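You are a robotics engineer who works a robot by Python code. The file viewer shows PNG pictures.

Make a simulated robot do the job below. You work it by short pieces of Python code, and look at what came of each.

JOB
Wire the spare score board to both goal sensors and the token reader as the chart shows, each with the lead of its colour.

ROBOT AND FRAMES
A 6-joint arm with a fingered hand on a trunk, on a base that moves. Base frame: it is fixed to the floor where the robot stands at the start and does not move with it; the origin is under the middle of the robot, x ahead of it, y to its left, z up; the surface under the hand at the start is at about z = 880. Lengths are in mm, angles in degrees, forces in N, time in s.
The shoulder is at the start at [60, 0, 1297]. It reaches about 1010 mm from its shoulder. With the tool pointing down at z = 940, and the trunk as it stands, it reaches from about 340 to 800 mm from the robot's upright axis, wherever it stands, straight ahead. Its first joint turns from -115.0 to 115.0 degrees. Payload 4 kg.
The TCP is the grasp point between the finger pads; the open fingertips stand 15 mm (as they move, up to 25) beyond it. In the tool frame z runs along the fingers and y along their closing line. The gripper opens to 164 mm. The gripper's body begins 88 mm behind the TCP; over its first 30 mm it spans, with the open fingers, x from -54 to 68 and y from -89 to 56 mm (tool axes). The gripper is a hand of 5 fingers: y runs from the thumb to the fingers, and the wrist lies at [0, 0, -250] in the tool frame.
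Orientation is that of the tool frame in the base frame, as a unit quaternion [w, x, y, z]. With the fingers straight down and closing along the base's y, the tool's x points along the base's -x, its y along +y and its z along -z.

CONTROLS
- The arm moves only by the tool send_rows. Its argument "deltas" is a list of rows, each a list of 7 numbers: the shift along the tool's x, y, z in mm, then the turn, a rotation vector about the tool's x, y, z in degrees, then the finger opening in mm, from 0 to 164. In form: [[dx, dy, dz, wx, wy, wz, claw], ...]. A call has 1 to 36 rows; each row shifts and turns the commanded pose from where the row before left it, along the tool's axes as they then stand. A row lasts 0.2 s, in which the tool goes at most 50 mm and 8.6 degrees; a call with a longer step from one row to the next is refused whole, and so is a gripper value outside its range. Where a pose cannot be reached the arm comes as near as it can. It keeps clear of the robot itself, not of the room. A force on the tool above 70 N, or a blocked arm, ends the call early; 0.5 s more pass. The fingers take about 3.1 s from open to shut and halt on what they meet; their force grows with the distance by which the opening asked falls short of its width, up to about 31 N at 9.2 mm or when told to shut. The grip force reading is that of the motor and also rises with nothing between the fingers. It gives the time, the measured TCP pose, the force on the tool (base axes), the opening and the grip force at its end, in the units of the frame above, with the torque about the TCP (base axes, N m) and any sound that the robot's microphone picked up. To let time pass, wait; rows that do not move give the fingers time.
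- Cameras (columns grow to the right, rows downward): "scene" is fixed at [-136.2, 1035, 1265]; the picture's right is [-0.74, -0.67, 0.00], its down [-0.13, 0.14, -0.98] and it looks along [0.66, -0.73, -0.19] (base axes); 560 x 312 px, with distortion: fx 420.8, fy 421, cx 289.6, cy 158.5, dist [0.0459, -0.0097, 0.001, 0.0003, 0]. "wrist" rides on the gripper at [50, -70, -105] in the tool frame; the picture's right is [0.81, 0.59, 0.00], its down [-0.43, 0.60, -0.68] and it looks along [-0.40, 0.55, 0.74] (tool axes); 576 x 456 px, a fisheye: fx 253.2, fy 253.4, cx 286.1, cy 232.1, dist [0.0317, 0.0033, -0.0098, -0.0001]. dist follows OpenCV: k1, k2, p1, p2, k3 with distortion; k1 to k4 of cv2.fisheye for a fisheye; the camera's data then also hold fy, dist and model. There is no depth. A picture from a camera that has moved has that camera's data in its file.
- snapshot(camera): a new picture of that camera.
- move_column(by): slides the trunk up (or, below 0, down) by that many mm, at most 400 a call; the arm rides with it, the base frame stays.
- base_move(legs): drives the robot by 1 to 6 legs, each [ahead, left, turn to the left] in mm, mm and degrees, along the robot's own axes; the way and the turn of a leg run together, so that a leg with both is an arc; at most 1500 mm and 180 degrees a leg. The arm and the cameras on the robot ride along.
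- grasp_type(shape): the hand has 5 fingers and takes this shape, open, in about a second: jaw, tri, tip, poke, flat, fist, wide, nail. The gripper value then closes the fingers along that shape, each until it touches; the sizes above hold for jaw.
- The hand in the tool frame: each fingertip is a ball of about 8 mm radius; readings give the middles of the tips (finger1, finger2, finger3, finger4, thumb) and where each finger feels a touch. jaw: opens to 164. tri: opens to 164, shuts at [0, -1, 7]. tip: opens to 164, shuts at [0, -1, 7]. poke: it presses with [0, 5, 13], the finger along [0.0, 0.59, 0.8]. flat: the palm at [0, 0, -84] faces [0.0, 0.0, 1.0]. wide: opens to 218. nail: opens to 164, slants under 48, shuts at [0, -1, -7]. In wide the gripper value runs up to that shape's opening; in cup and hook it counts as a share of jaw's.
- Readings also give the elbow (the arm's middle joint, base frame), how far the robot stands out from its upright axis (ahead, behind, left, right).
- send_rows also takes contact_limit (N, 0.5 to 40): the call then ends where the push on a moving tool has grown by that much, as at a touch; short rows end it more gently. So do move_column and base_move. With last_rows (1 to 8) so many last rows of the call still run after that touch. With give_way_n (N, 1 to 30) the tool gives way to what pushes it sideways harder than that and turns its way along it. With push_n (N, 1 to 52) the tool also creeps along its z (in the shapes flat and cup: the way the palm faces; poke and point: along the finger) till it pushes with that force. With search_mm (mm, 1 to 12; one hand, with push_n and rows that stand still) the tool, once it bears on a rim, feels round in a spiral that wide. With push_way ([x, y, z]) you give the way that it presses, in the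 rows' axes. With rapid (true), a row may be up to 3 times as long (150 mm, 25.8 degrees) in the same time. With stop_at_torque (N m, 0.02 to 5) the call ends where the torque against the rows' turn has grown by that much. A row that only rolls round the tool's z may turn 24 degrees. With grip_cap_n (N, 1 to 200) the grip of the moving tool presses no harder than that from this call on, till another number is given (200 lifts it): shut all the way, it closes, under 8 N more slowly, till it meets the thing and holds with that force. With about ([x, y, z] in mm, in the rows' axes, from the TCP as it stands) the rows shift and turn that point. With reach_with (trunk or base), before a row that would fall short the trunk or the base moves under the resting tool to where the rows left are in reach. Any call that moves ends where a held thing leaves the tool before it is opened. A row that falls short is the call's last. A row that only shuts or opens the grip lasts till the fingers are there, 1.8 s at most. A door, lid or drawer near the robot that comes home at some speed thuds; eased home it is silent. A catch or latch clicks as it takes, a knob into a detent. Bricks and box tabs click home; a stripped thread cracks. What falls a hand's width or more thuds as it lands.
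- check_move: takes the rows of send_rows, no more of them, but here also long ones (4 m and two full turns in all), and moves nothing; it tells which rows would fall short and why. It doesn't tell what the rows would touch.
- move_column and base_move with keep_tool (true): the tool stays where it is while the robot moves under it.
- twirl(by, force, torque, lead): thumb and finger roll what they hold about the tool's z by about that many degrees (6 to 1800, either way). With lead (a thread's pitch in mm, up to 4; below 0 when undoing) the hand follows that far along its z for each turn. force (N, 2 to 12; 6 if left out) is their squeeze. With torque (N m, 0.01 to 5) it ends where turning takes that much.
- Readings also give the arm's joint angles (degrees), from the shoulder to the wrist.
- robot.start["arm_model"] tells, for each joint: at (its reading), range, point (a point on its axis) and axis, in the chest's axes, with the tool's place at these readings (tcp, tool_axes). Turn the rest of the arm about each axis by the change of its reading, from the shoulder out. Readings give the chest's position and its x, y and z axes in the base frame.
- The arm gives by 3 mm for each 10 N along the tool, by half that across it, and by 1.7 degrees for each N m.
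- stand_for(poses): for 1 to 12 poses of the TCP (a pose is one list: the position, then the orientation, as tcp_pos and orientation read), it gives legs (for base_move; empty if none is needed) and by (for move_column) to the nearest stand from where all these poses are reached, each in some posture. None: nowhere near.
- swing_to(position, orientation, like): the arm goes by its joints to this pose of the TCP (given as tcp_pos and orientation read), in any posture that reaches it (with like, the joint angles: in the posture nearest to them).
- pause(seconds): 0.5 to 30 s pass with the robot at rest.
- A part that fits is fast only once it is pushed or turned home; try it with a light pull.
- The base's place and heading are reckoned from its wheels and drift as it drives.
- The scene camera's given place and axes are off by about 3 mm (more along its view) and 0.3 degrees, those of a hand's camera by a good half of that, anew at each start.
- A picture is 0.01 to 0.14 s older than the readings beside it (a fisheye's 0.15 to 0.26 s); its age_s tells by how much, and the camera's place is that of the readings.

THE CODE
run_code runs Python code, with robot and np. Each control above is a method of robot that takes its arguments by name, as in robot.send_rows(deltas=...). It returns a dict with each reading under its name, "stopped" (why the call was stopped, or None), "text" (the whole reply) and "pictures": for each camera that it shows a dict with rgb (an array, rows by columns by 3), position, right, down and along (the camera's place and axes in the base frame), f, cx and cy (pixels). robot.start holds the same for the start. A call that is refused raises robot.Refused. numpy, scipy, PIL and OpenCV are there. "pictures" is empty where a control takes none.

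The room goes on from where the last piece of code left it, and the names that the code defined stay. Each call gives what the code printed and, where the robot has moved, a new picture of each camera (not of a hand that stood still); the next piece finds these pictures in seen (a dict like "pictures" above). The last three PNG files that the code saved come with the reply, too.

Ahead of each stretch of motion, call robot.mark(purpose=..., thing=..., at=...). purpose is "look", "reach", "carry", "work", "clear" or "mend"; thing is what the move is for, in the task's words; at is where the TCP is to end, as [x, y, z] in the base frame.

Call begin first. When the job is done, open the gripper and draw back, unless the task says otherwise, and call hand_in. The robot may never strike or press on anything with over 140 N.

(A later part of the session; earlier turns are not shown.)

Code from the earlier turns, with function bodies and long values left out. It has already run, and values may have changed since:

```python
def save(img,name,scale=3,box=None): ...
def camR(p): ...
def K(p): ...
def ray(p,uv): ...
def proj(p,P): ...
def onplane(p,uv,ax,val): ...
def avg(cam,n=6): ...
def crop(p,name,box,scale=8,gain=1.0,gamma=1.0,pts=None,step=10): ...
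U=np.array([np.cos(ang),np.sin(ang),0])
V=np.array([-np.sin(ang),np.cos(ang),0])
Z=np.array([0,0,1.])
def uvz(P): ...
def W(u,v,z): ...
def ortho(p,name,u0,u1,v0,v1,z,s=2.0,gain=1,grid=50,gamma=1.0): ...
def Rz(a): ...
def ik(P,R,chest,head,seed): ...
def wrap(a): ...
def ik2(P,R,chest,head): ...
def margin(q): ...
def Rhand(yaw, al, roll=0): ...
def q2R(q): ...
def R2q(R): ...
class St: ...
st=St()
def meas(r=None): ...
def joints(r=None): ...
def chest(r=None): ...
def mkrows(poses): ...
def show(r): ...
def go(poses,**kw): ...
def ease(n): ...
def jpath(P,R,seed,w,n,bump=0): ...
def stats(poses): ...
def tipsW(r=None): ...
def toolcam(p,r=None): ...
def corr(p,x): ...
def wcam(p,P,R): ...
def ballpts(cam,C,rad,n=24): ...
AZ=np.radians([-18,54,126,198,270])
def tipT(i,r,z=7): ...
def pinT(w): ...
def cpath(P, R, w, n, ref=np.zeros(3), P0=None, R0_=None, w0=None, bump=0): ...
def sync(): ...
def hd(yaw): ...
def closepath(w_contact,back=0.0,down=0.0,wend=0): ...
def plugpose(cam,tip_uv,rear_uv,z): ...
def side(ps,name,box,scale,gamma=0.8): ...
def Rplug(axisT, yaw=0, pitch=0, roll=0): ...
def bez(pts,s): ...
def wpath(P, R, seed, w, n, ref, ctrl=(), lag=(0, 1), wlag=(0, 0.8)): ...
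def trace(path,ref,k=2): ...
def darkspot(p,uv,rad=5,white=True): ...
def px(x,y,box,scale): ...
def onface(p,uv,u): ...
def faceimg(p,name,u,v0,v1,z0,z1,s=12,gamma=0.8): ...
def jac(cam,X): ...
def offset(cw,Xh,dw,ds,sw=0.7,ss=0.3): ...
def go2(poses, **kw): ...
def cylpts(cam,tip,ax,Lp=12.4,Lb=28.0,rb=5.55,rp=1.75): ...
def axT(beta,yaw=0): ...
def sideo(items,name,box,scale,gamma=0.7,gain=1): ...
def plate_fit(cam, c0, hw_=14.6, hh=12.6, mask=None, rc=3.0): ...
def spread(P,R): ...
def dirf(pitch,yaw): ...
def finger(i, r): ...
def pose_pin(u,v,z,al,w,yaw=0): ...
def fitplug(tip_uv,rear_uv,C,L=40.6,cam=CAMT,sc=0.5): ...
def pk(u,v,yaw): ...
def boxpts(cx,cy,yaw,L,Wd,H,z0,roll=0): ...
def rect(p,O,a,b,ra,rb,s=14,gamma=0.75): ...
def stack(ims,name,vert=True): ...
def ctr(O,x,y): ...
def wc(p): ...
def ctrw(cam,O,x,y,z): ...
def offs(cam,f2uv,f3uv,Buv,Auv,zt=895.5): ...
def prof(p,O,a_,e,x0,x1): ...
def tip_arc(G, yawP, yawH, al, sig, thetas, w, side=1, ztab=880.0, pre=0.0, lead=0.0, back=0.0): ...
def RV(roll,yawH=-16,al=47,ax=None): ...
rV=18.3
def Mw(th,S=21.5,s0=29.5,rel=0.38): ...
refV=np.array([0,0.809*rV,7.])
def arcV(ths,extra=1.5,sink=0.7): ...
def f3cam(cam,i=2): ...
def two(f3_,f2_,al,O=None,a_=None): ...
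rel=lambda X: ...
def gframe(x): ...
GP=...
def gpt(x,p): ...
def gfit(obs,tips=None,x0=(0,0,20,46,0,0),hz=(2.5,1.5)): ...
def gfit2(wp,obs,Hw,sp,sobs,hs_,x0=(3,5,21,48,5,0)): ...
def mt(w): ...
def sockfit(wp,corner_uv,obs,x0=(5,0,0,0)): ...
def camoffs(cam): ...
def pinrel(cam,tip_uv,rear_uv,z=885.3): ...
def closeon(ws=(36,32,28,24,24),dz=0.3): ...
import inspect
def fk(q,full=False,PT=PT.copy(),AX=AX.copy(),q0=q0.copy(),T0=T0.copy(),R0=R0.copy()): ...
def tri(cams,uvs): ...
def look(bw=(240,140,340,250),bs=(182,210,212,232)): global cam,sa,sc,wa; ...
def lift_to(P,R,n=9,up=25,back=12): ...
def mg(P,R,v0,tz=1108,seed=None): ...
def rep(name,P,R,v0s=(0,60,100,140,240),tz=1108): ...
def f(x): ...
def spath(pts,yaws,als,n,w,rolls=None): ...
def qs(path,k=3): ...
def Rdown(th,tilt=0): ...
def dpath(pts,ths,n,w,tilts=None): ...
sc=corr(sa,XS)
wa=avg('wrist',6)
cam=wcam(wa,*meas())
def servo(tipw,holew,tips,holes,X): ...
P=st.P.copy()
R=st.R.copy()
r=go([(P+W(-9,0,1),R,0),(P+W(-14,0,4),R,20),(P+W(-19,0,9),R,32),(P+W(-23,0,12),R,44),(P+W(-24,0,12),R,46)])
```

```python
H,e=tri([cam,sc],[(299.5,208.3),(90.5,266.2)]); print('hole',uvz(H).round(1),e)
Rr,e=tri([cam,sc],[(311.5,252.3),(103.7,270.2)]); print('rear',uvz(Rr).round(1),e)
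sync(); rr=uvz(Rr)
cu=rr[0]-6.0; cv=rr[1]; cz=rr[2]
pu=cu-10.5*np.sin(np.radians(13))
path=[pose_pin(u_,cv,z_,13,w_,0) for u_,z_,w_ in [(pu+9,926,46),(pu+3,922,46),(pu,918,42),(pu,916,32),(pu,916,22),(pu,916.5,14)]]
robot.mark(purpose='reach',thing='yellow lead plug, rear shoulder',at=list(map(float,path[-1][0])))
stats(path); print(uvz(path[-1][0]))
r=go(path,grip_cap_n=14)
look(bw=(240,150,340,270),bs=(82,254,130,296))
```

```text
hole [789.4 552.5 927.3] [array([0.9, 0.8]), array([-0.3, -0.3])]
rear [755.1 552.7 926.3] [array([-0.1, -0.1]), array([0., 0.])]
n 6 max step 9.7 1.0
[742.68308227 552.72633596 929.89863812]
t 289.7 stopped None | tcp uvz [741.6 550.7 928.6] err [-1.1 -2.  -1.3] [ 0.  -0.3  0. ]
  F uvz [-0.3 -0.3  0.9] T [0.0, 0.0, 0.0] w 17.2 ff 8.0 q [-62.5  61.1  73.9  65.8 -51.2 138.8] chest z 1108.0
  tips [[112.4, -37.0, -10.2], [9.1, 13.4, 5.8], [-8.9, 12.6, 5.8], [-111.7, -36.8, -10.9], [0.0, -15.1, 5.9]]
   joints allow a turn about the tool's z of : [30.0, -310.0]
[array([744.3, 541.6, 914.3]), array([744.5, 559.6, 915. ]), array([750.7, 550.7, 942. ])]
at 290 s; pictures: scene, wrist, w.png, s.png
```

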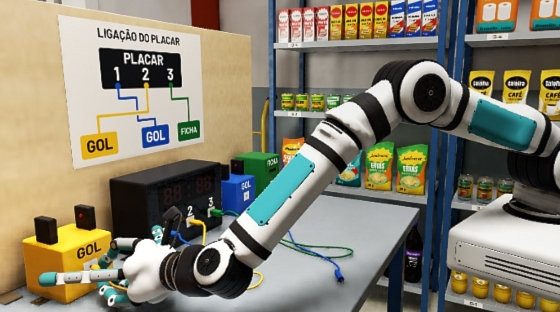

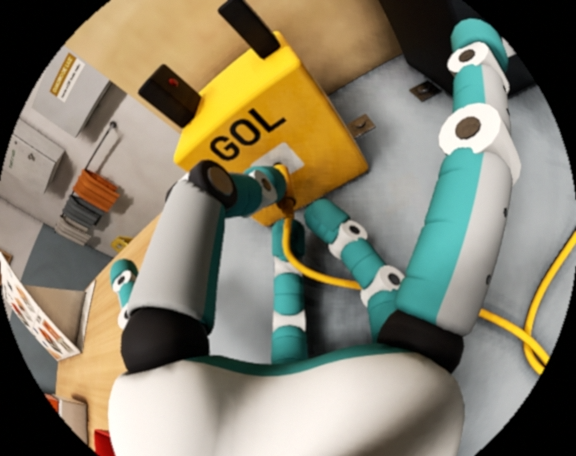

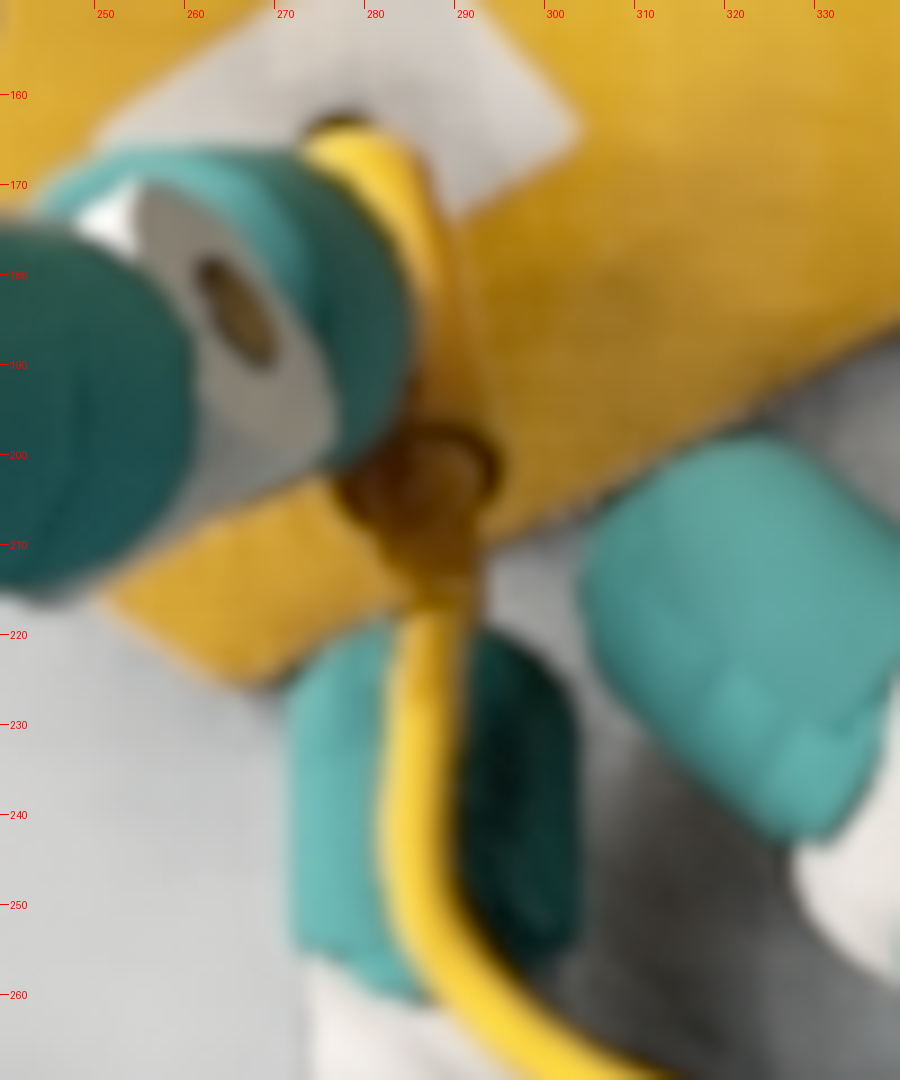

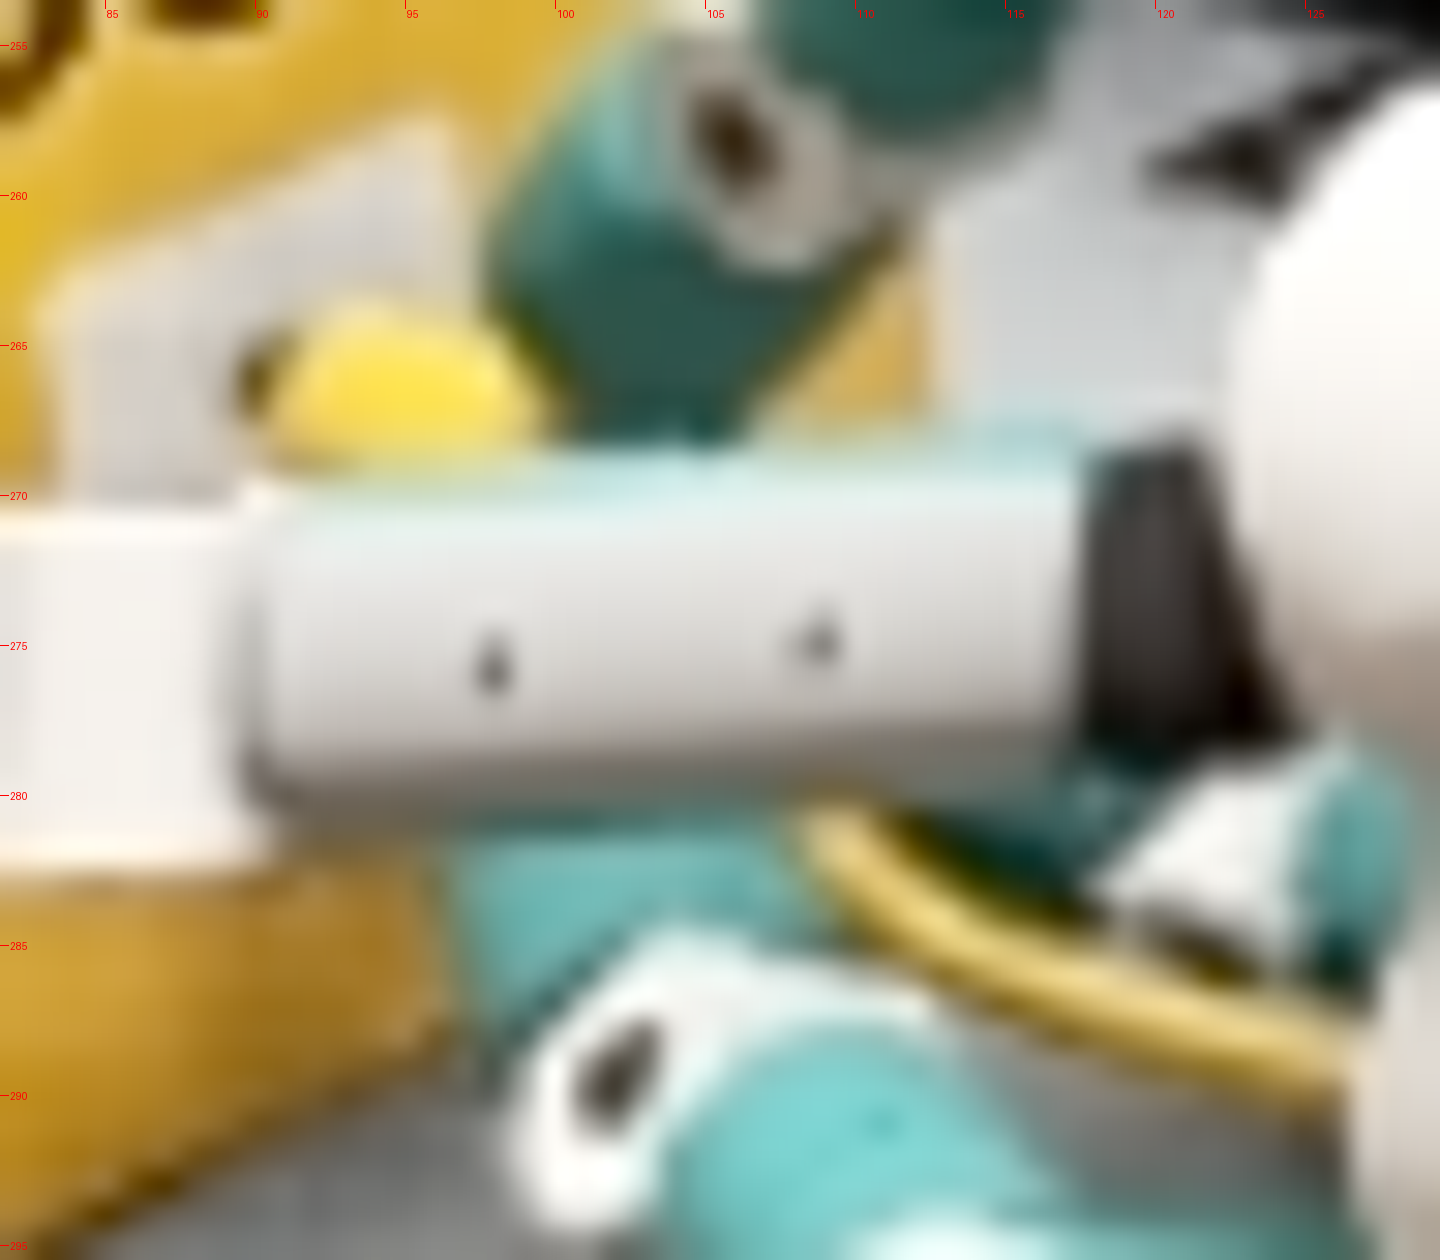

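```python
P=st.P+W(3.2,1.8,-0.8)
r=go([(st.P+(P-st.P)*0.6,st.R,10),(P,st.R,5),(P,st.R,0),(P,st.R,0)],grip_cap_n=16)
look(bw=(240,150,340,270),bs=(82,254,130,296))
```

```text
t 291.3 stopped None | tcp uvz [745.3 554.6 929.1] err [-0.6  0.1  0. ] [-0.  -0.4 -0. ]
  F uvz [-3.2 -2.4  0.4] T [-0.01, -0.02, -0.01] w 12.4 ff 14.4 q [-62.5  61.9  72.3  66.4 -50.9 137.8] chest z 1108.0
  tips [[98.2, -31.9, -0.3], [6.6, 8.8, 4.8], [-6.2, 8.8, 4.6], [-96.2, -31.4, 1.0], [0.2, -9.8, 4.4]]
   mean force : [-2.77, -1.9, 0.65]
   touch : [None, [4.0, 4.9, 6.7], [-2.7, 4.0, 5.3], None, [1.5, -5.1, 5.9]]
   joints allow a turn about the tool's z of : [30.0, -310.0]
[array([748. , 548. , 919.5]), array([747.9, 560.8, 919.5]), array([751.7, 554.4, 937.7])]
at 291 s; pictures: scene, wrist, w.png, s.png
```

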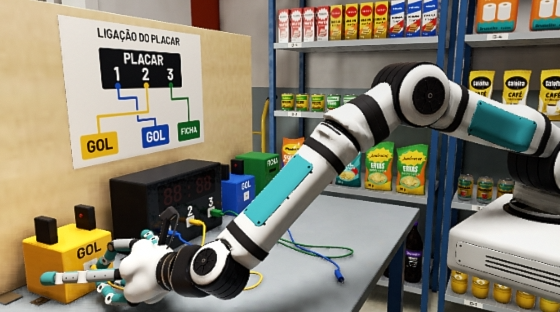

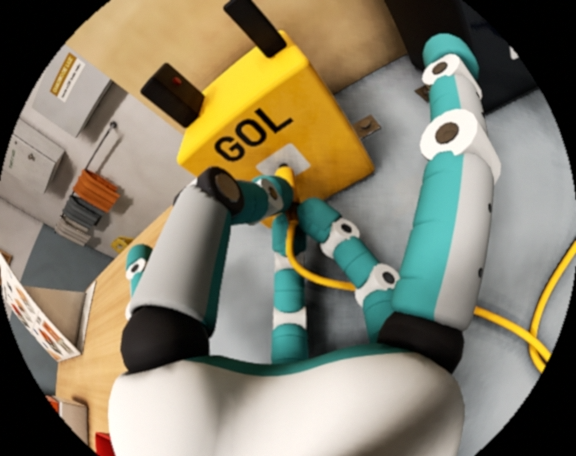

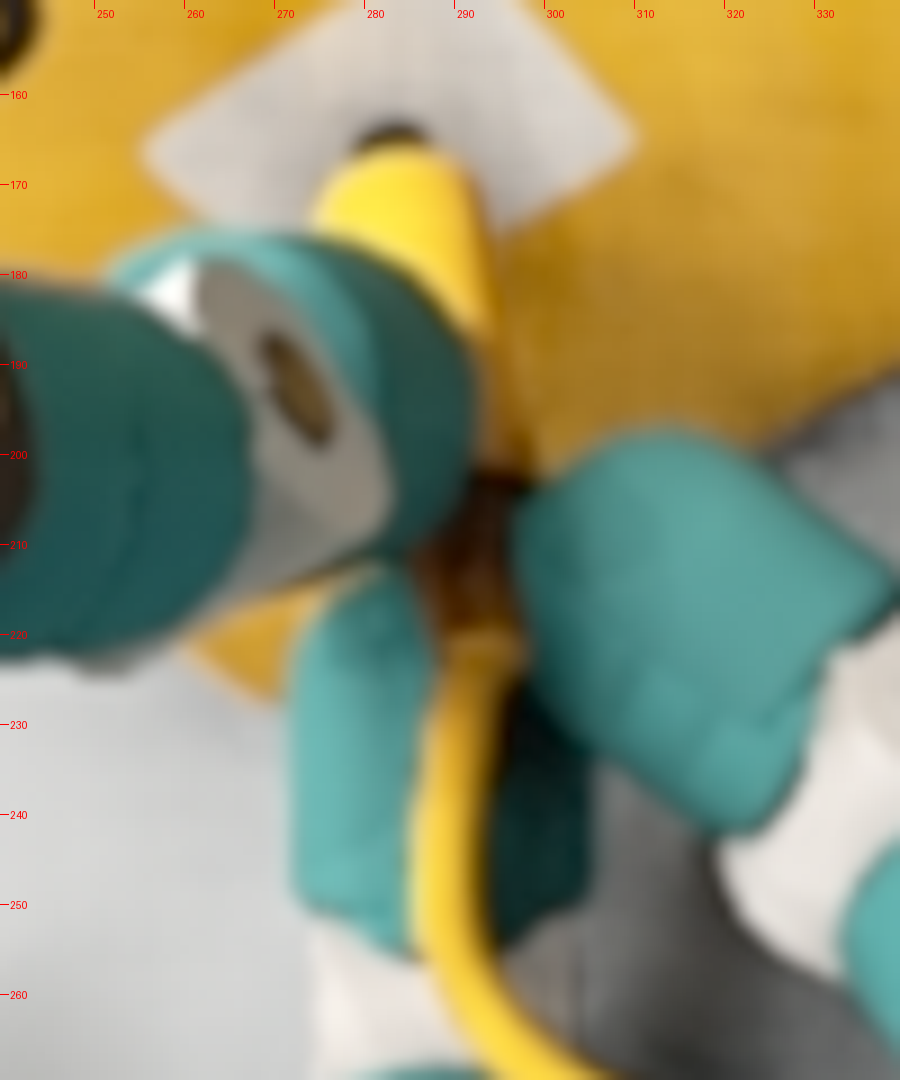

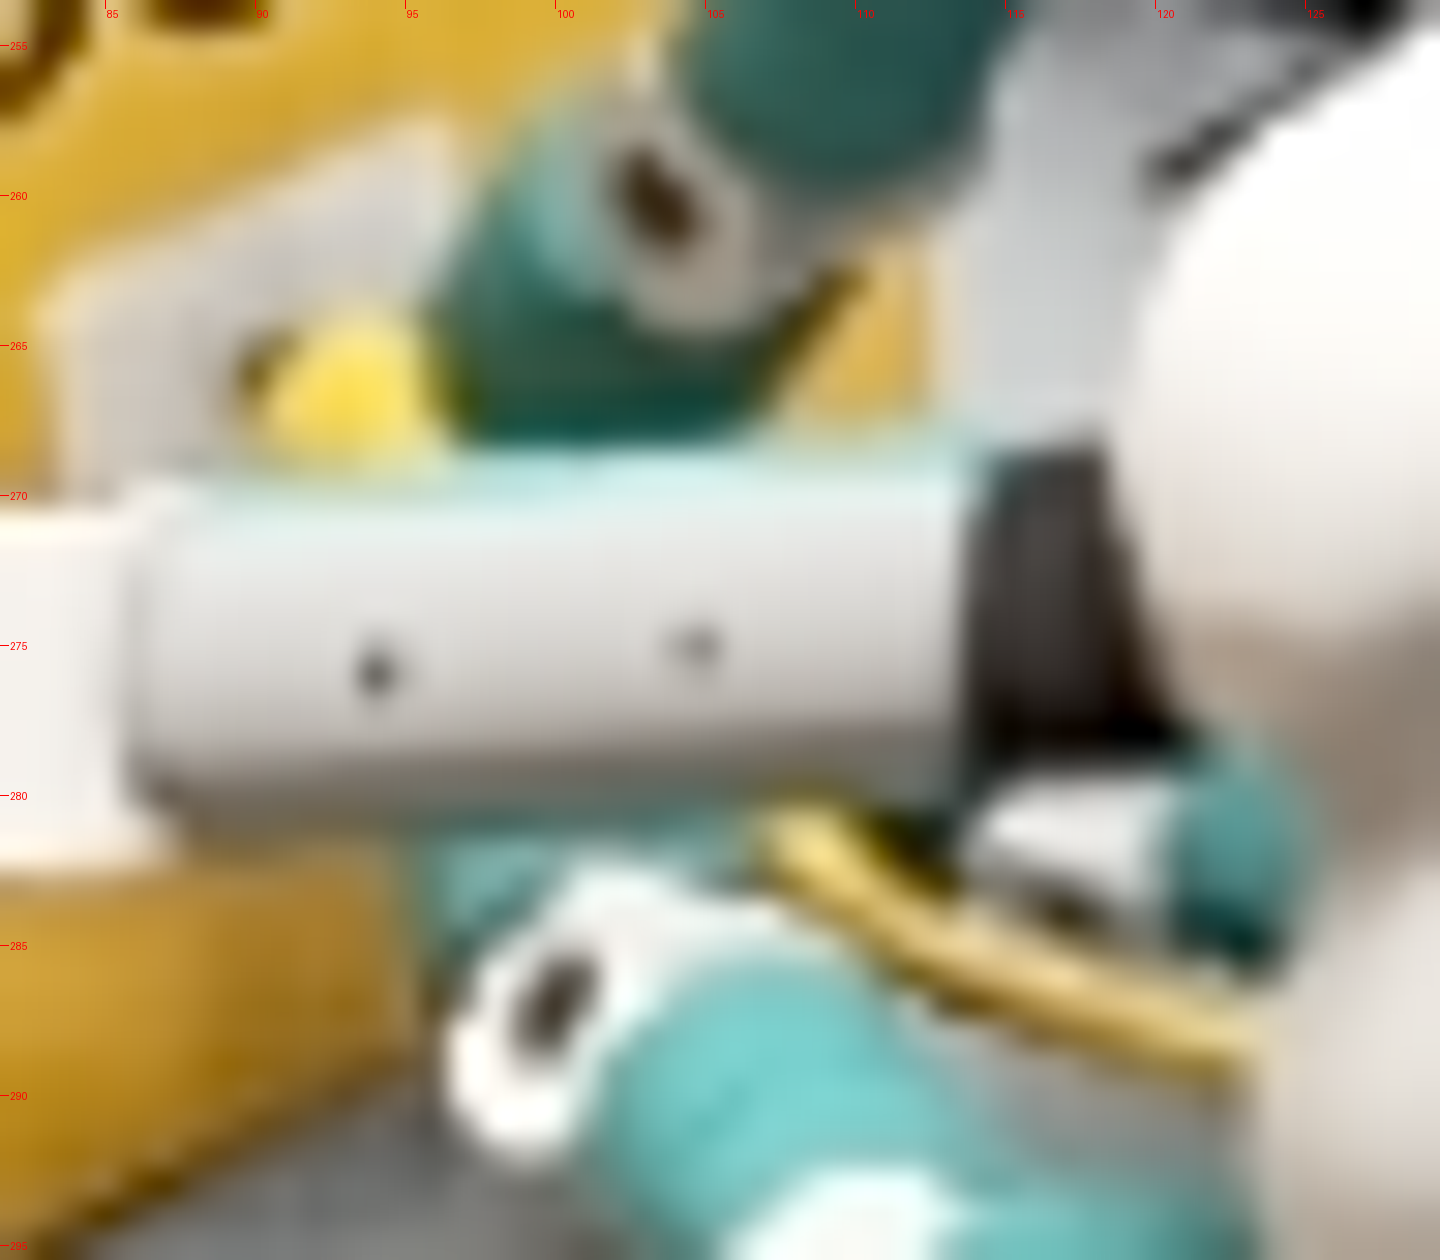

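```python
robot.mark(purpose='work',thing='yellow lead plug into the yellow goal sensor',at=list(map(float,st.P+W(8,0,0))))
P=st.P.copy()
r=go2([(P+W(du,dv,dz),st.R,0) for du,dv,dz in [(2,-1.1,0),(4.5,-1.5,0),(7,-1.8,-0.1),(9.5,-2.0,-0.2)]],contact_limit=22)
look(bw=(250,140,330,240),bs=(82,254,120,286))
```

```text
t 292.6 stopped None | tcp uvz [746.8 556.3 929.3] err [-8.6  3.8  0.4] [ 0.  -0.4  0.1]
  F uvz [-18.1  -0.9   1.2] T [-0.01, 0.03, -0.04] w 12.4 ff 16.3 q [-62.2  62.3  71.7  66.4 -50.4 137.5] chest z 1108.5
  tips [[89.8, -29.3, 4.8], [5.7, 8.8, 5.3], [-5.3, 8.2, 4.9], [-89.4, -29.1, 4.8], [0.2, -9.8, 4.4]]
   touch : [None, [4.4, 5.2, 6.2], [-3.0, 5.6, 5.8], None, [0.6, -4.6, 6.0]]
   joints allow a turn about the tool's z of : [30.0, -310.0]
[array([750. , 550.6, 919.6]), array([749.8, 561.6, 920.2]), array([753.2, 556.1, 937.9])]
at 293 s; pictures: scene, wrist, w.png, s.png
```

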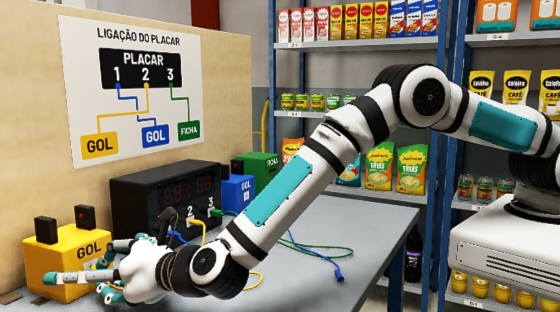

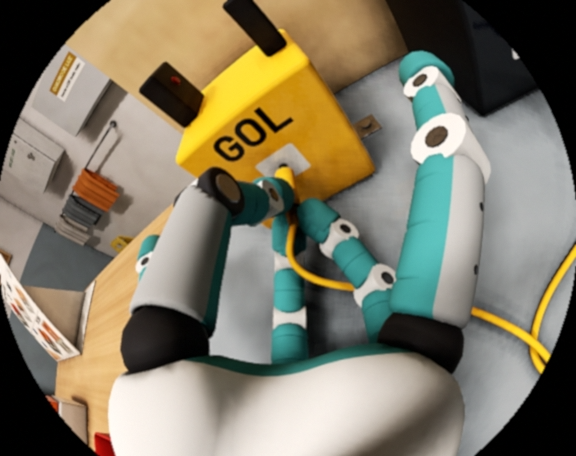

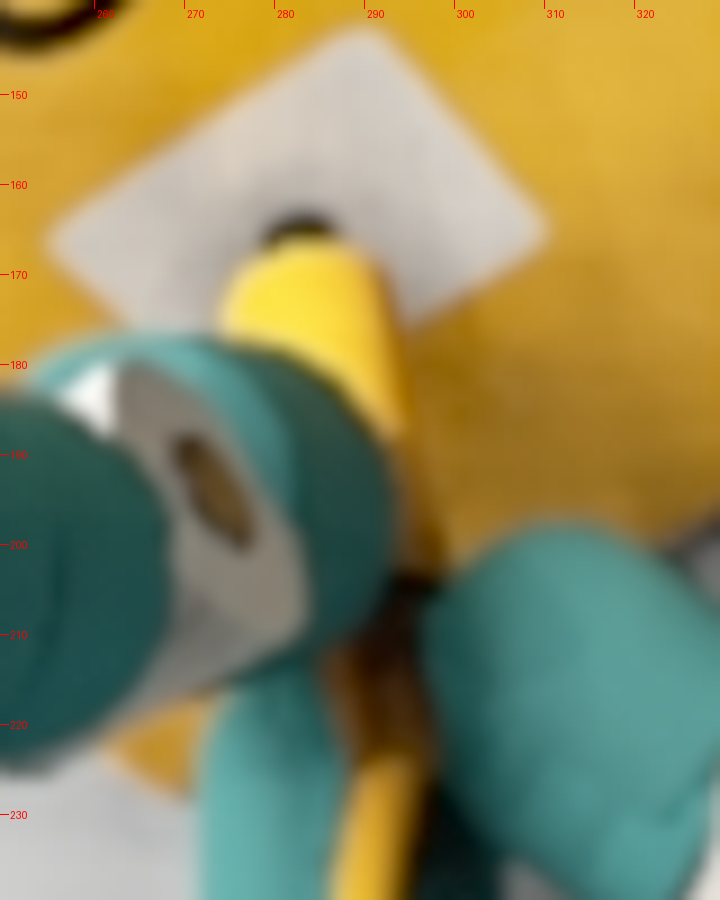

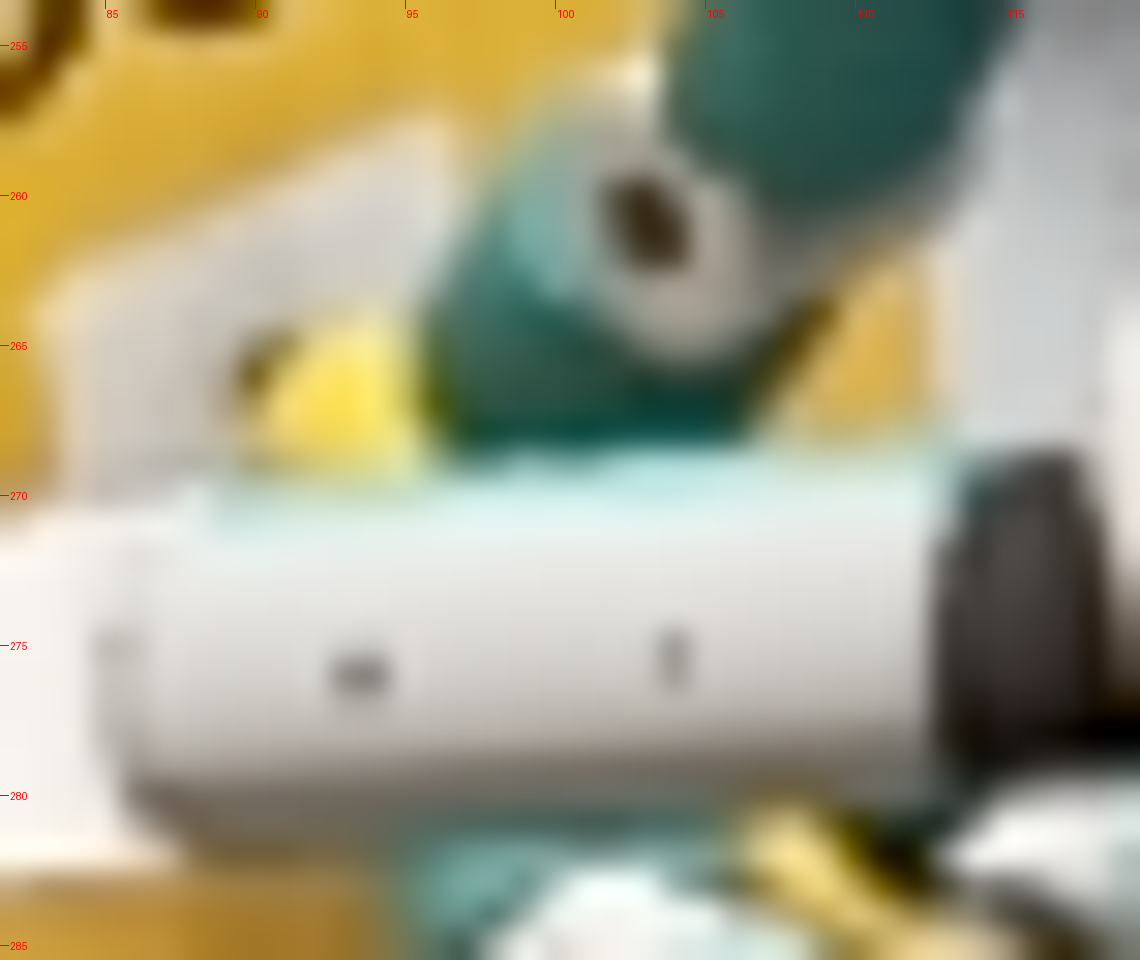

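```python
Hh=onface(cam,[(283,165.5)],790.5)[0]; print(uvz(Hh))
pts=[]
for du in (5,32):
    for a in np.arange(0,360,30):
        pts.append(proj(cam,Hh-U*du+5.55*(V*np.cos(np.radians(a))+Z*np.sin(np.radians(a))))[0])
pts.append(proj(cam,Hh-U*44)[0])
crop(wa,'w.png',(255,145,325,240),scale=11,gamma=0.6,pts=pts)
```

```text
[790.5        553.42687366 928.73520292]
at 293 s; pictures: w.png
```

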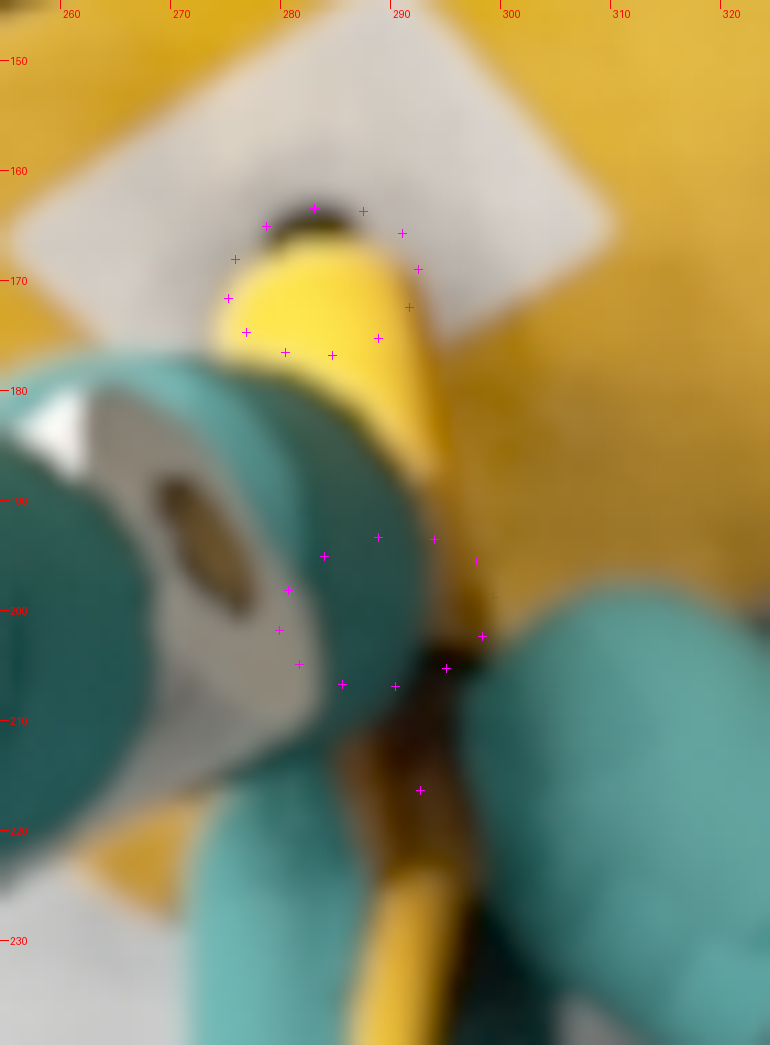

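```python
P=st.P.copy()
r=go([(P+W(du,dv,dz),st.R,0) for du,dv,dz in [(-3,-0.8,1.3),(-5,-1.5,2.8)]])
r=go2([(P+W(du,dv,dz),st.R,0) for du,dv,dz in [(-2.5,-2.2,3.0),(0,-2.6,3.0),(2.5,-3.0,2.9),(5,-3.4,2.8)]],contact_limit=22)
look(bw=(250,140,330,240),bs=(82,254,120,286))
```

```text
t 293.4 stopped None | tcp uvz [746.5 553.8 930.9] err [-3.9  2.7 -0.8] [-0.1 -0.3  0.1]
  F uvz [-8.7  1.1 -1.6] T [0.01, 0.03, -0.02] w 12.3 ff 16.0 q [-62.2  61.6  72.7  66.2 -50.5 137.9] chest z 1108.6
  tips [[89.8, -29.3, 4.8], [5.7, 8.8, 5.3], [-5.3, 8.2, 4.9], [-89.4, -29.1, 4.8], [0.2, -9.8, 4.4]]
   touch : [None, [2.4, 5.1, 7.2], [-2.7, 4.8, 7.0], None, [0.8, -5.6, 6.4]]
   joints allow a turn about the tool's z of : [30.0, -310.0]
t 294.8 stopped None | tcp uvz [754.7 551.5 931.5] err [-5.7  2.3 -0.2] [-0.1 -0.1  0.4]
  F uvz [-14.1   2.1   1.4] T [-0.01, 0.08, 0.02] w 12.5 ff 4.8 q [-61.6  62.1  71.6  66.  -49.7 137.4] chest z 1108.8
  tips [[94.1, -30.4, 2.1], [6.0, 9.6, 4.4], [-5.8, 8.7, 4.7], [-94.0, -30.8, 3.2], [0.2, -9.8, 4.4]]
   touch : [None, [3.8, 5.6, 8.2], [-2.5, 5.2, 7.7], None, [1.2, -5.3, 5.7]]
   joints allow a turn about the tool's z of : [30.0, -310.0]
   heard : snap
[array([756.9, 545.5, 921.2]), array([757.3, 557.3, 922. ]), array([761.2, 551.3, 940.1])]
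at 295 s; pictures: scene, wrist, w.png, s.png
```

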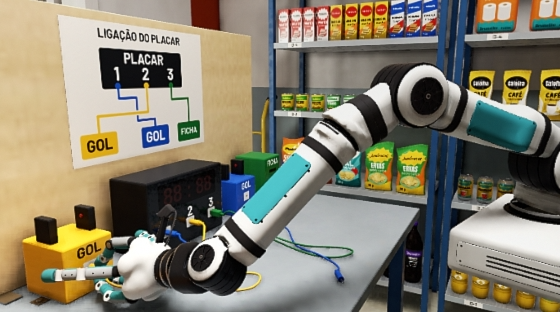

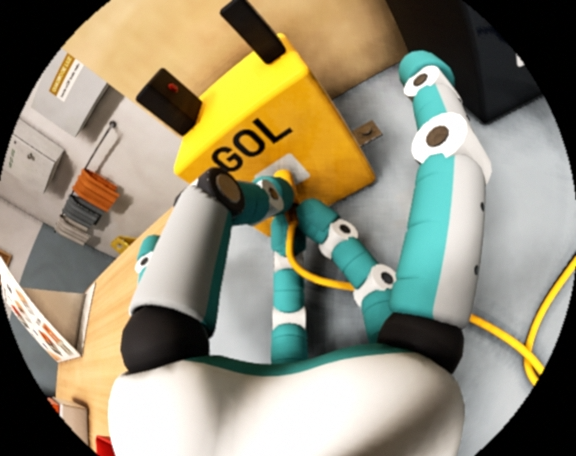

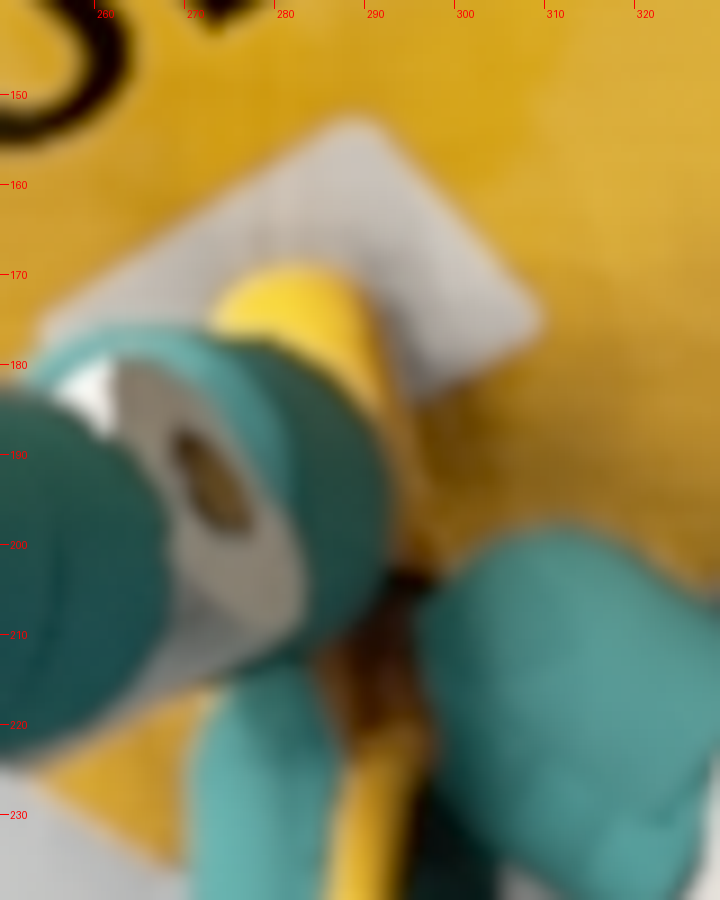

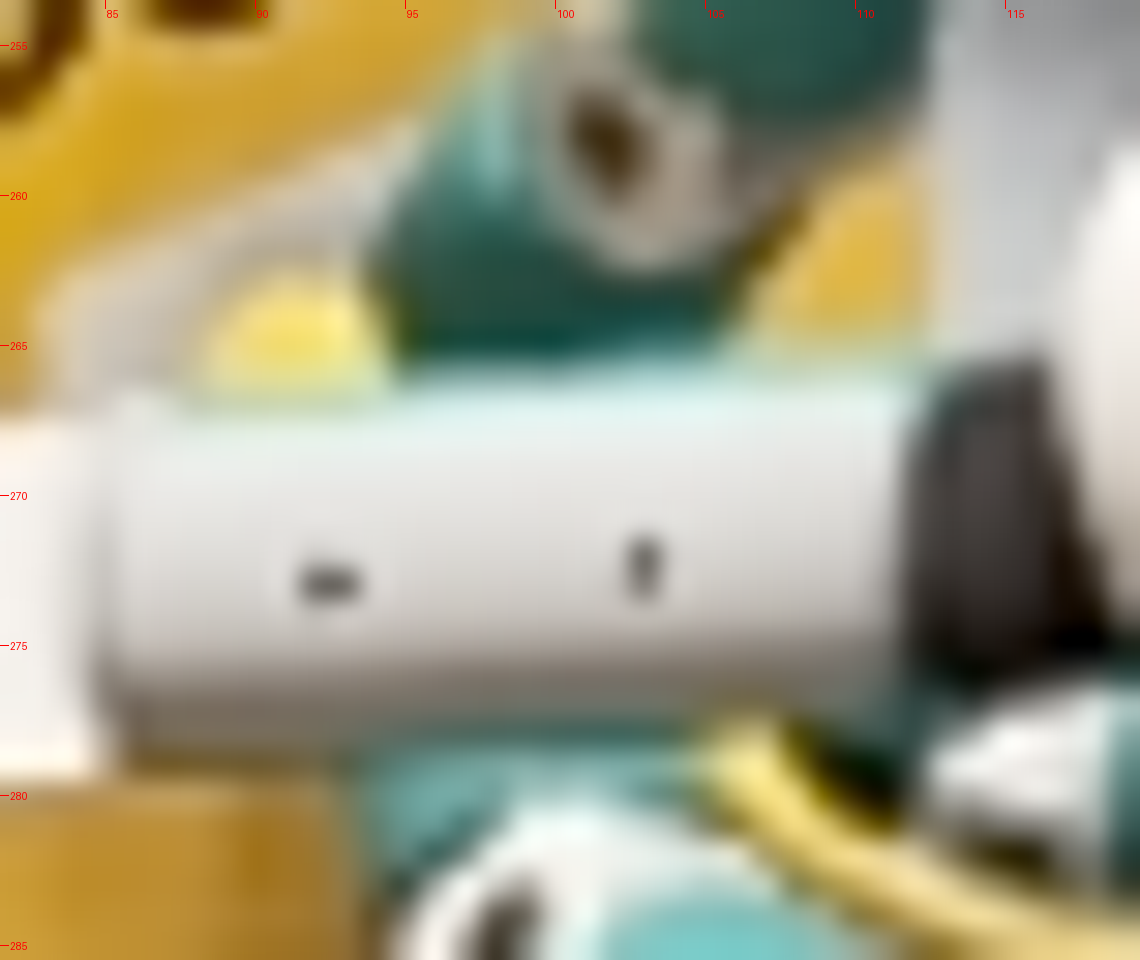

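```python
P=st.P.copy()
r=go2([(P+W(-du,0.25*du,0),st.R,0) for du in (3,6,8.5,10.5)],contact_limit=20)
look(bw=(250,140,330,240),bs=(82,254,120,286))
```

```text
t 296.1 stopped None | tcp uvz [750.7 550.8 930.9] err [ 0.8 -0.9 -0.8] [ 0.1 -0.5  0.1]
  F uvz [2.9 1.8 1.6] T [0.03, -0.04, -0.02] w 11.4 ff 9.8 q [-62.   61.6  72.4  65.9 -50.5 137.9] chest z 1108.0
  tips [[102.4, -32.9, -2.2], [6.1, 9.7, 4.7], [-7.2, 8.2, 5.0], [-101.3, -33.2, -2.0], [0.0, -10.4, 5.3]]
   touch : [None, [1.4, 3.6, 5.2], [-3.0, 3.4, 6.6], None, [-0.7, -4.6, 8.2]]
   joints allow a turn about the tool's z of : [30.0, -310.0]
[array([753.1, 544.7, 920.4]), array([753.7, 558. , 921.8]), array([758.1, 550.8, 939.9])]
at 296 s; pictures: scene, wrist, w.png, s.png
```

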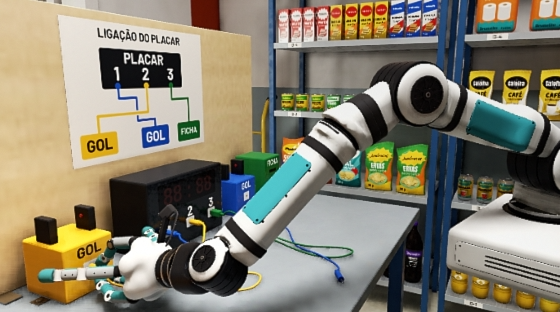

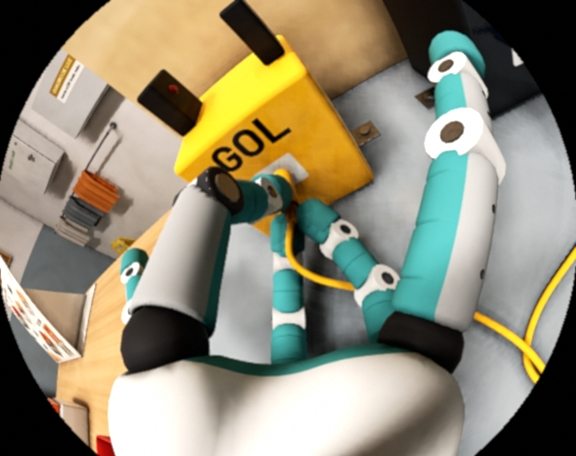

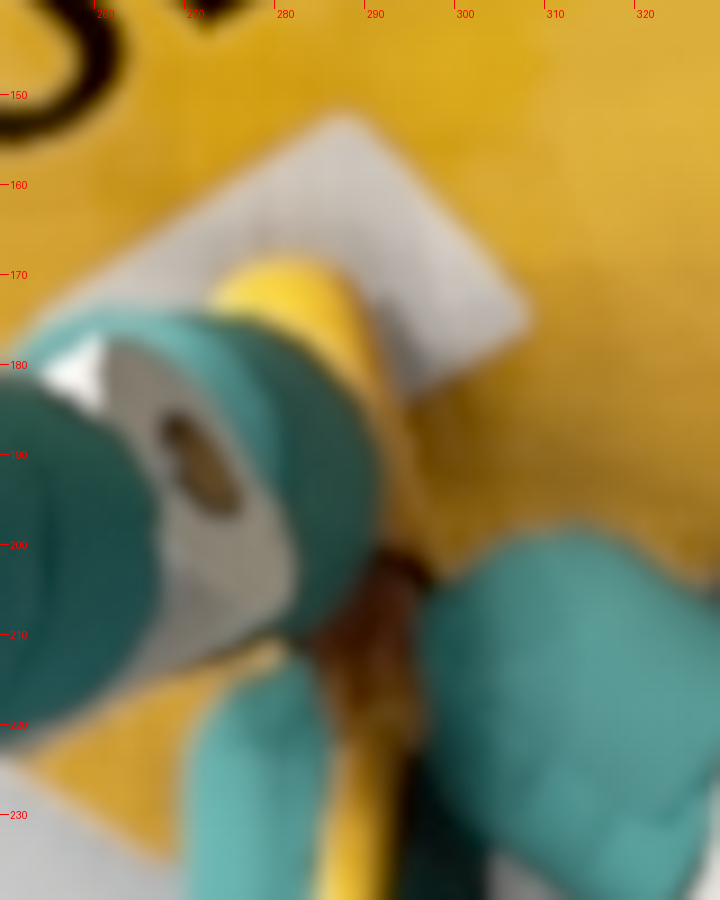

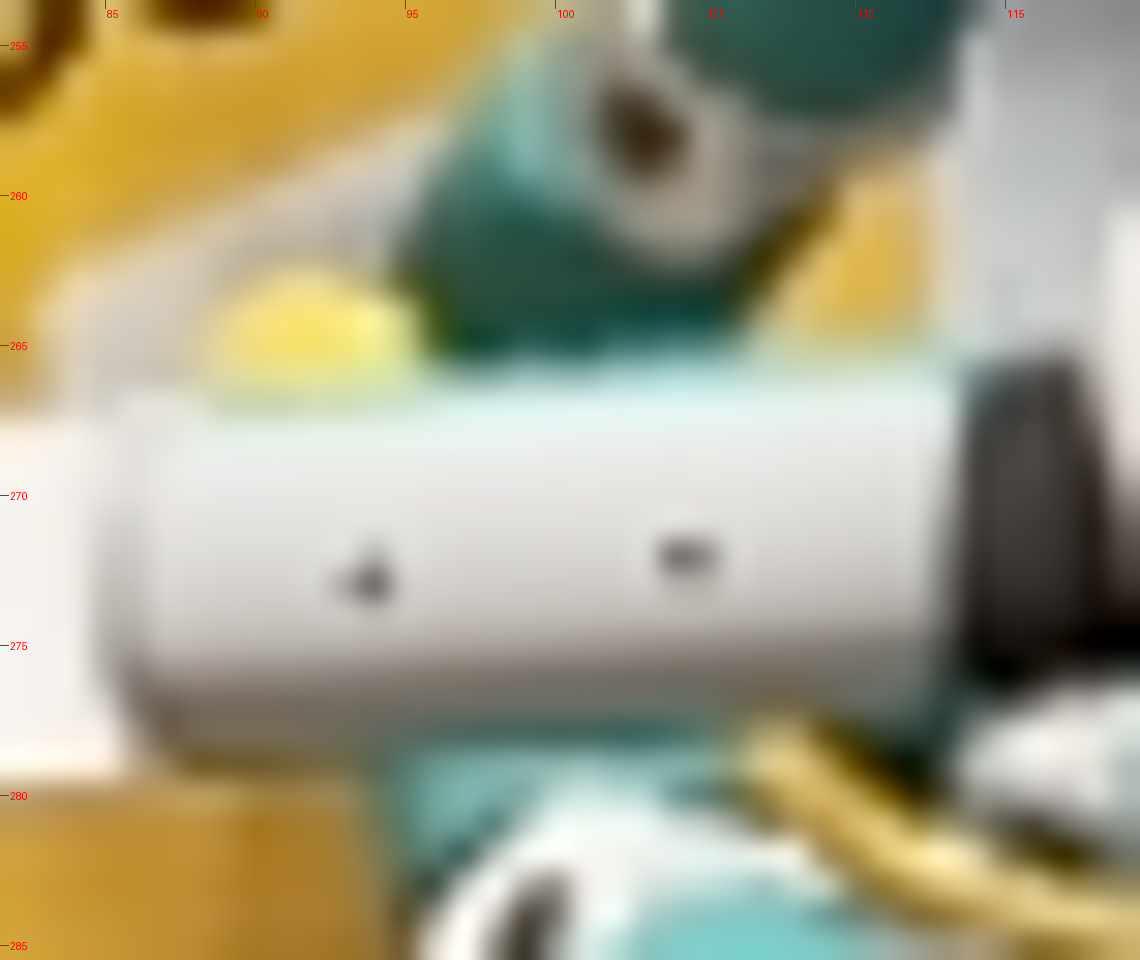

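```python
P=st.P.copy()
r=go2([(P+W(-du,0.25*du,0),st.R,0) for du in (1.5,3)],contact_limit=4)
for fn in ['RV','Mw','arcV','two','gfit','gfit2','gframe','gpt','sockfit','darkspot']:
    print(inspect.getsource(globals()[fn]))
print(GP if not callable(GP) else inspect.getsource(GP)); print(rV,refV,np.degrees(AZ))
```

```text
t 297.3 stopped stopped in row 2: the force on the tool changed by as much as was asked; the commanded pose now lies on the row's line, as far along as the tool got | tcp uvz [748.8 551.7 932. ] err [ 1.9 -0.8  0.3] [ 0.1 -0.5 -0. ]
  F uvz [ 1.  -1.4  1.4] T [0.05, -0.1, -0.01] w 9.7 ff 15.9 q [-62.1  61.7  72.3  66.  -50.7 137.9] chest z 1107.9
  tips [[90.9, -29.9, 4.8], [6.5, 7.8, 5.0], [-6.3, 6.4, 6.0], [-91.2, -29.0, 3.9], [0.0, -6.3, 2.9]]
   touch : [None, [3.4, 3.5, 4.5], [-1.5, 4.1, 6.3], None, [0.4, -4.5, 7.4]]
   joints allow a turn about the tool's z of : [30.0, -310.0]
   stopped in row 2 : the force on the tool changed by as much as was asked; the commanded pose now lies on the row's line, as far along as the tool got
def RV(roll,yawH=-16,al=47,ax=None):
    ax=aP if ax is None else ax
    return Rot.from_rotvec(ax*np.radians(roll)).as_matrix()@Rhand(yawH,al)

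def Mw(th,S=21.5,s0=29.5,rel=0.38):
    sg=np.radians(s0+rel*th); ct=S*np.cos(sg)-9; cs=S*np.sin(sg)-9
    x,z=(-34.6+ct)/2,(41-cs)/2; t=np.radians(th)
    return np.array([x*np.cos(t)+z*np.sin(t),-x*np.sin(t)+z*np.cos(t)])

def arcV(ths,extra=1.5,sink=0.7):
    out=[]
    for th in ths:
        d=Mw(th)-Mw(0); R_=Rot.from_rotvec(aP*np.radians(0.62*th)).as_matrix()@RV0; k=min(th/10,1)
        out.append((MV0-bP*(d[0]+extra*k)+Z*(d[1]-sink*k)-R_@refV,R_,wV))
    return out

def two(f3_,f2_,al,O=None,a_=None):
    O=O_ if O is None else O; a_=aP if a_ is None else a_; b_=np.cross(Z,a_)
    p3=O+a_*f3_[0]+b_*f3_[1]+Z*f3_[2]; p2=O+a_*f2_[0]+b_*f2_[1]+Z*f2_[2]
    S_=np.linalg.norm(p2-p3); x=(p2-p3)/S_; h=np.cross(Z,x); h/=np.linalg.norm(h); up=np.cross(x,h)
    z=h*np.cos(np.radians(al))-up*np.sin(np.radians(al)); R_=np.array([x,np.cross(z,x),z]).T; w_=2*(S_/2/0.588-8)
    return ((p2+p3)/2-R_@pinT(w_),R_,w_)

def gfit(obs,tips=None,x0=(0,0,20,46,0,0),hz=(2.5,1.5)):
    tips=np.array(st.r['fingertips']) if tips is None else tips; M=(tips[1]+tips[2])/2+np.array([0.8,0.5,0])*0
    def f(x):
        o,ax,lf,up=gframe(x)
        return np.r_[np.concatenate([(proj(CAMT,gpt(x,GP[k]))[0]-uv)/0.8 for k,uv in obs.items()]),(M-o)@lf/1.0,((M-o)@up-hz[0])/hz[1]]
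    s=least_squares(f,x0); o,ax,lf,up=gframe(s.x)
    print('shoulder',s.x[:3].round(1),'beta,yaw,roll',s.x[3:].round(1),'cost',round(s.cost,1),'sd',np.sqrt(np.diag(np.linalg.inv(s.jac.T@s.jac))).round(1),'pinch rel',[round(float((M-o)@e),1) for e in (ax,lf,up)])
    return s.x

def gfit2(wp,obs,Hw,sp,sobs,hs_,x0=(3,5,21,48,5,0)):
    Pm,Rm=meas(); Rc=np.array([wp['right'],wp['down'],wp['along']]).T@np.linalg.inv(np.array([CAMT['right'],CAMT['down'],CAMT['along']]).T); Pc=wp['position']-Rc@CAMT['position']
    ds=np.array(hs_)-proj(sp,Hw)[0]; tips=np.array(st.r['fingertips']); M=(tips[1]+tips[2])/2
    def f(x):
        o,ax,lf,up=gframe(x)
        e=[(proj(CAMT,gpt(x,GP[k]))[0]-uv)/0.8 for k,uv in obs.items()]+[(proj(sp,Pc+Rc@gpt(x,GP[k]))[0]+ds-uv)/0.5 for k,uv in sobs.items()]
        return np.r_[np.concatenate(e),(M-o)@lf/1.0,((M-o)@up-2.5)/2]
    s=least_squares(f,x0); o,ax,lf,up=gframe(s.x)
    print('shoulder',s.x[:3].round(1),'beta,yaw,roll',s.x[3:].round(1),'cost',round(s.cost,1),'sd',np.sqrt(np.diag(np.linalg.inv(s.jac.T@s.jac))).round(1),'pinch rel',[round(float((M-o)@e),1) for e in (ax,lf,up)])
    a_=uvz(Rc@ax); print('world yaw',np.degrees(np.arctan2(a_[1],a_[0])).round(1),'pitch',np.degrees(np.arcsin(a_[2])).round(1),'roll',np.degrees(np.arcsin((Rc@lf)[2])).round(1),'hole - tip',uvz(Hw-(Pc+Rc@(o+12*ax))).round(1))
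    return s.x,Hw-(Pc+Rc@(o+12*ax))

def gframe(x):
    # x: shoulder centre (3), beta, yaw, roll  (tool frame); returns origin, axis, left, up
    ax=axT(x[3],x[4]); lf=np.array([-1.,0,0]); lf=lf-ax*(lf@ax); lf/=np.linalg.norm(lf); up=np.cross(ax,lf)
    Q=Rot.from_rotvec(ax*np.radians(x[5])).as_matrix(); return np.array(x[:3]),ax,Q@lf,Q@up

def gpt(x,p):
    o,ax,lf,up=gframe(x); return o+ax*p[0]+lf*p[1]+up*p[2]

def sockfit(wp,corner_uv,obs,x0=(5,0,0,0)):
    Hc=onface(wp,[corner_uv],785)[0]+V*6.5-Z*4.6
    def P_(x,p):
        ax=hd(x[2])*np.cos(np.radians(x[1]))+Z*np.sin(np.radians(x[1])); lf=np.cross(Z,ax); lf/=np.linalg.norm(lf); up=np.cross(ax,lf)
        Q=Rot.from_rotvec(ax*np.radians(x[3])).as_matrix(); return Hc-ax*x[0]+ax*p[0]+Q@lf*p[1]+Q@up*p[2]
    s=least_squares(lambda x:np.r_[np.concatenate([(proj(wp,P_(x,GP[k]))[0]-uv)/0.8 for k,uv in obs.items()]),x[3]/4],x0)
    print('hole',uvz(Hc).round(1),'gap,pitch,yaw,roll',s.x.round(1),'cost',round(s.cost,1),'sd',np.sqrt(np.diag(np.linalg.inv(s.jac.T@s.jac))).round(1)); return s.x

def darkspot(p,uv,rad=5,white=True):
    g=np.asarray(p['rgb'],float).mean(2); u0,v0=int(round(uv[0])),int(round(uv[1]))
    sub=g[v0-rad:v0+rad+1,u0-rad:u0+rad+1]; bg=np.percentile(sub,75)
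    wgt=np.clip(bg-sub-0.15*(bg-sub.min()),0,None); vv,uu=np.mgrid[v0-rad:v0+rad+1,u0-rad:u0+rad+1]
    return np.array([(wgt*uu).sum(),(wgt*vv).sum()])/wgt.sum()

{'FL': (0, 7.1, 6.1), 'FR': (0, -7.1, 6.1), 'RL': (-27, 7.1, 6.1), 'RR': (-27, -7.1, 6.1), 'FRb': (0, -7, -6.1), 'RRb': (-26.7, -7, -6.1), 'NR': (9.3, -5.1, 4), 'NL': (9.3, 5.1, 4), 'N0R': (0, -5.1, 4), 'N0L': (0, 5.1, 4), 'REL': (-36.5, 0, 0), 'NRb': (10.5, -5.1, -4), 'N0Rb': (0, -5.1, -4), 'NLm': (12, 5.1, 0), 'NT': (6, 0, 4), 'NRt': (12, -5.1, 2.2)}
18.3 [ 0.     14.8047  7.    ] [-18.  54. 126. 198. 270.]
at 297 s; pictures: scene, wrist
```

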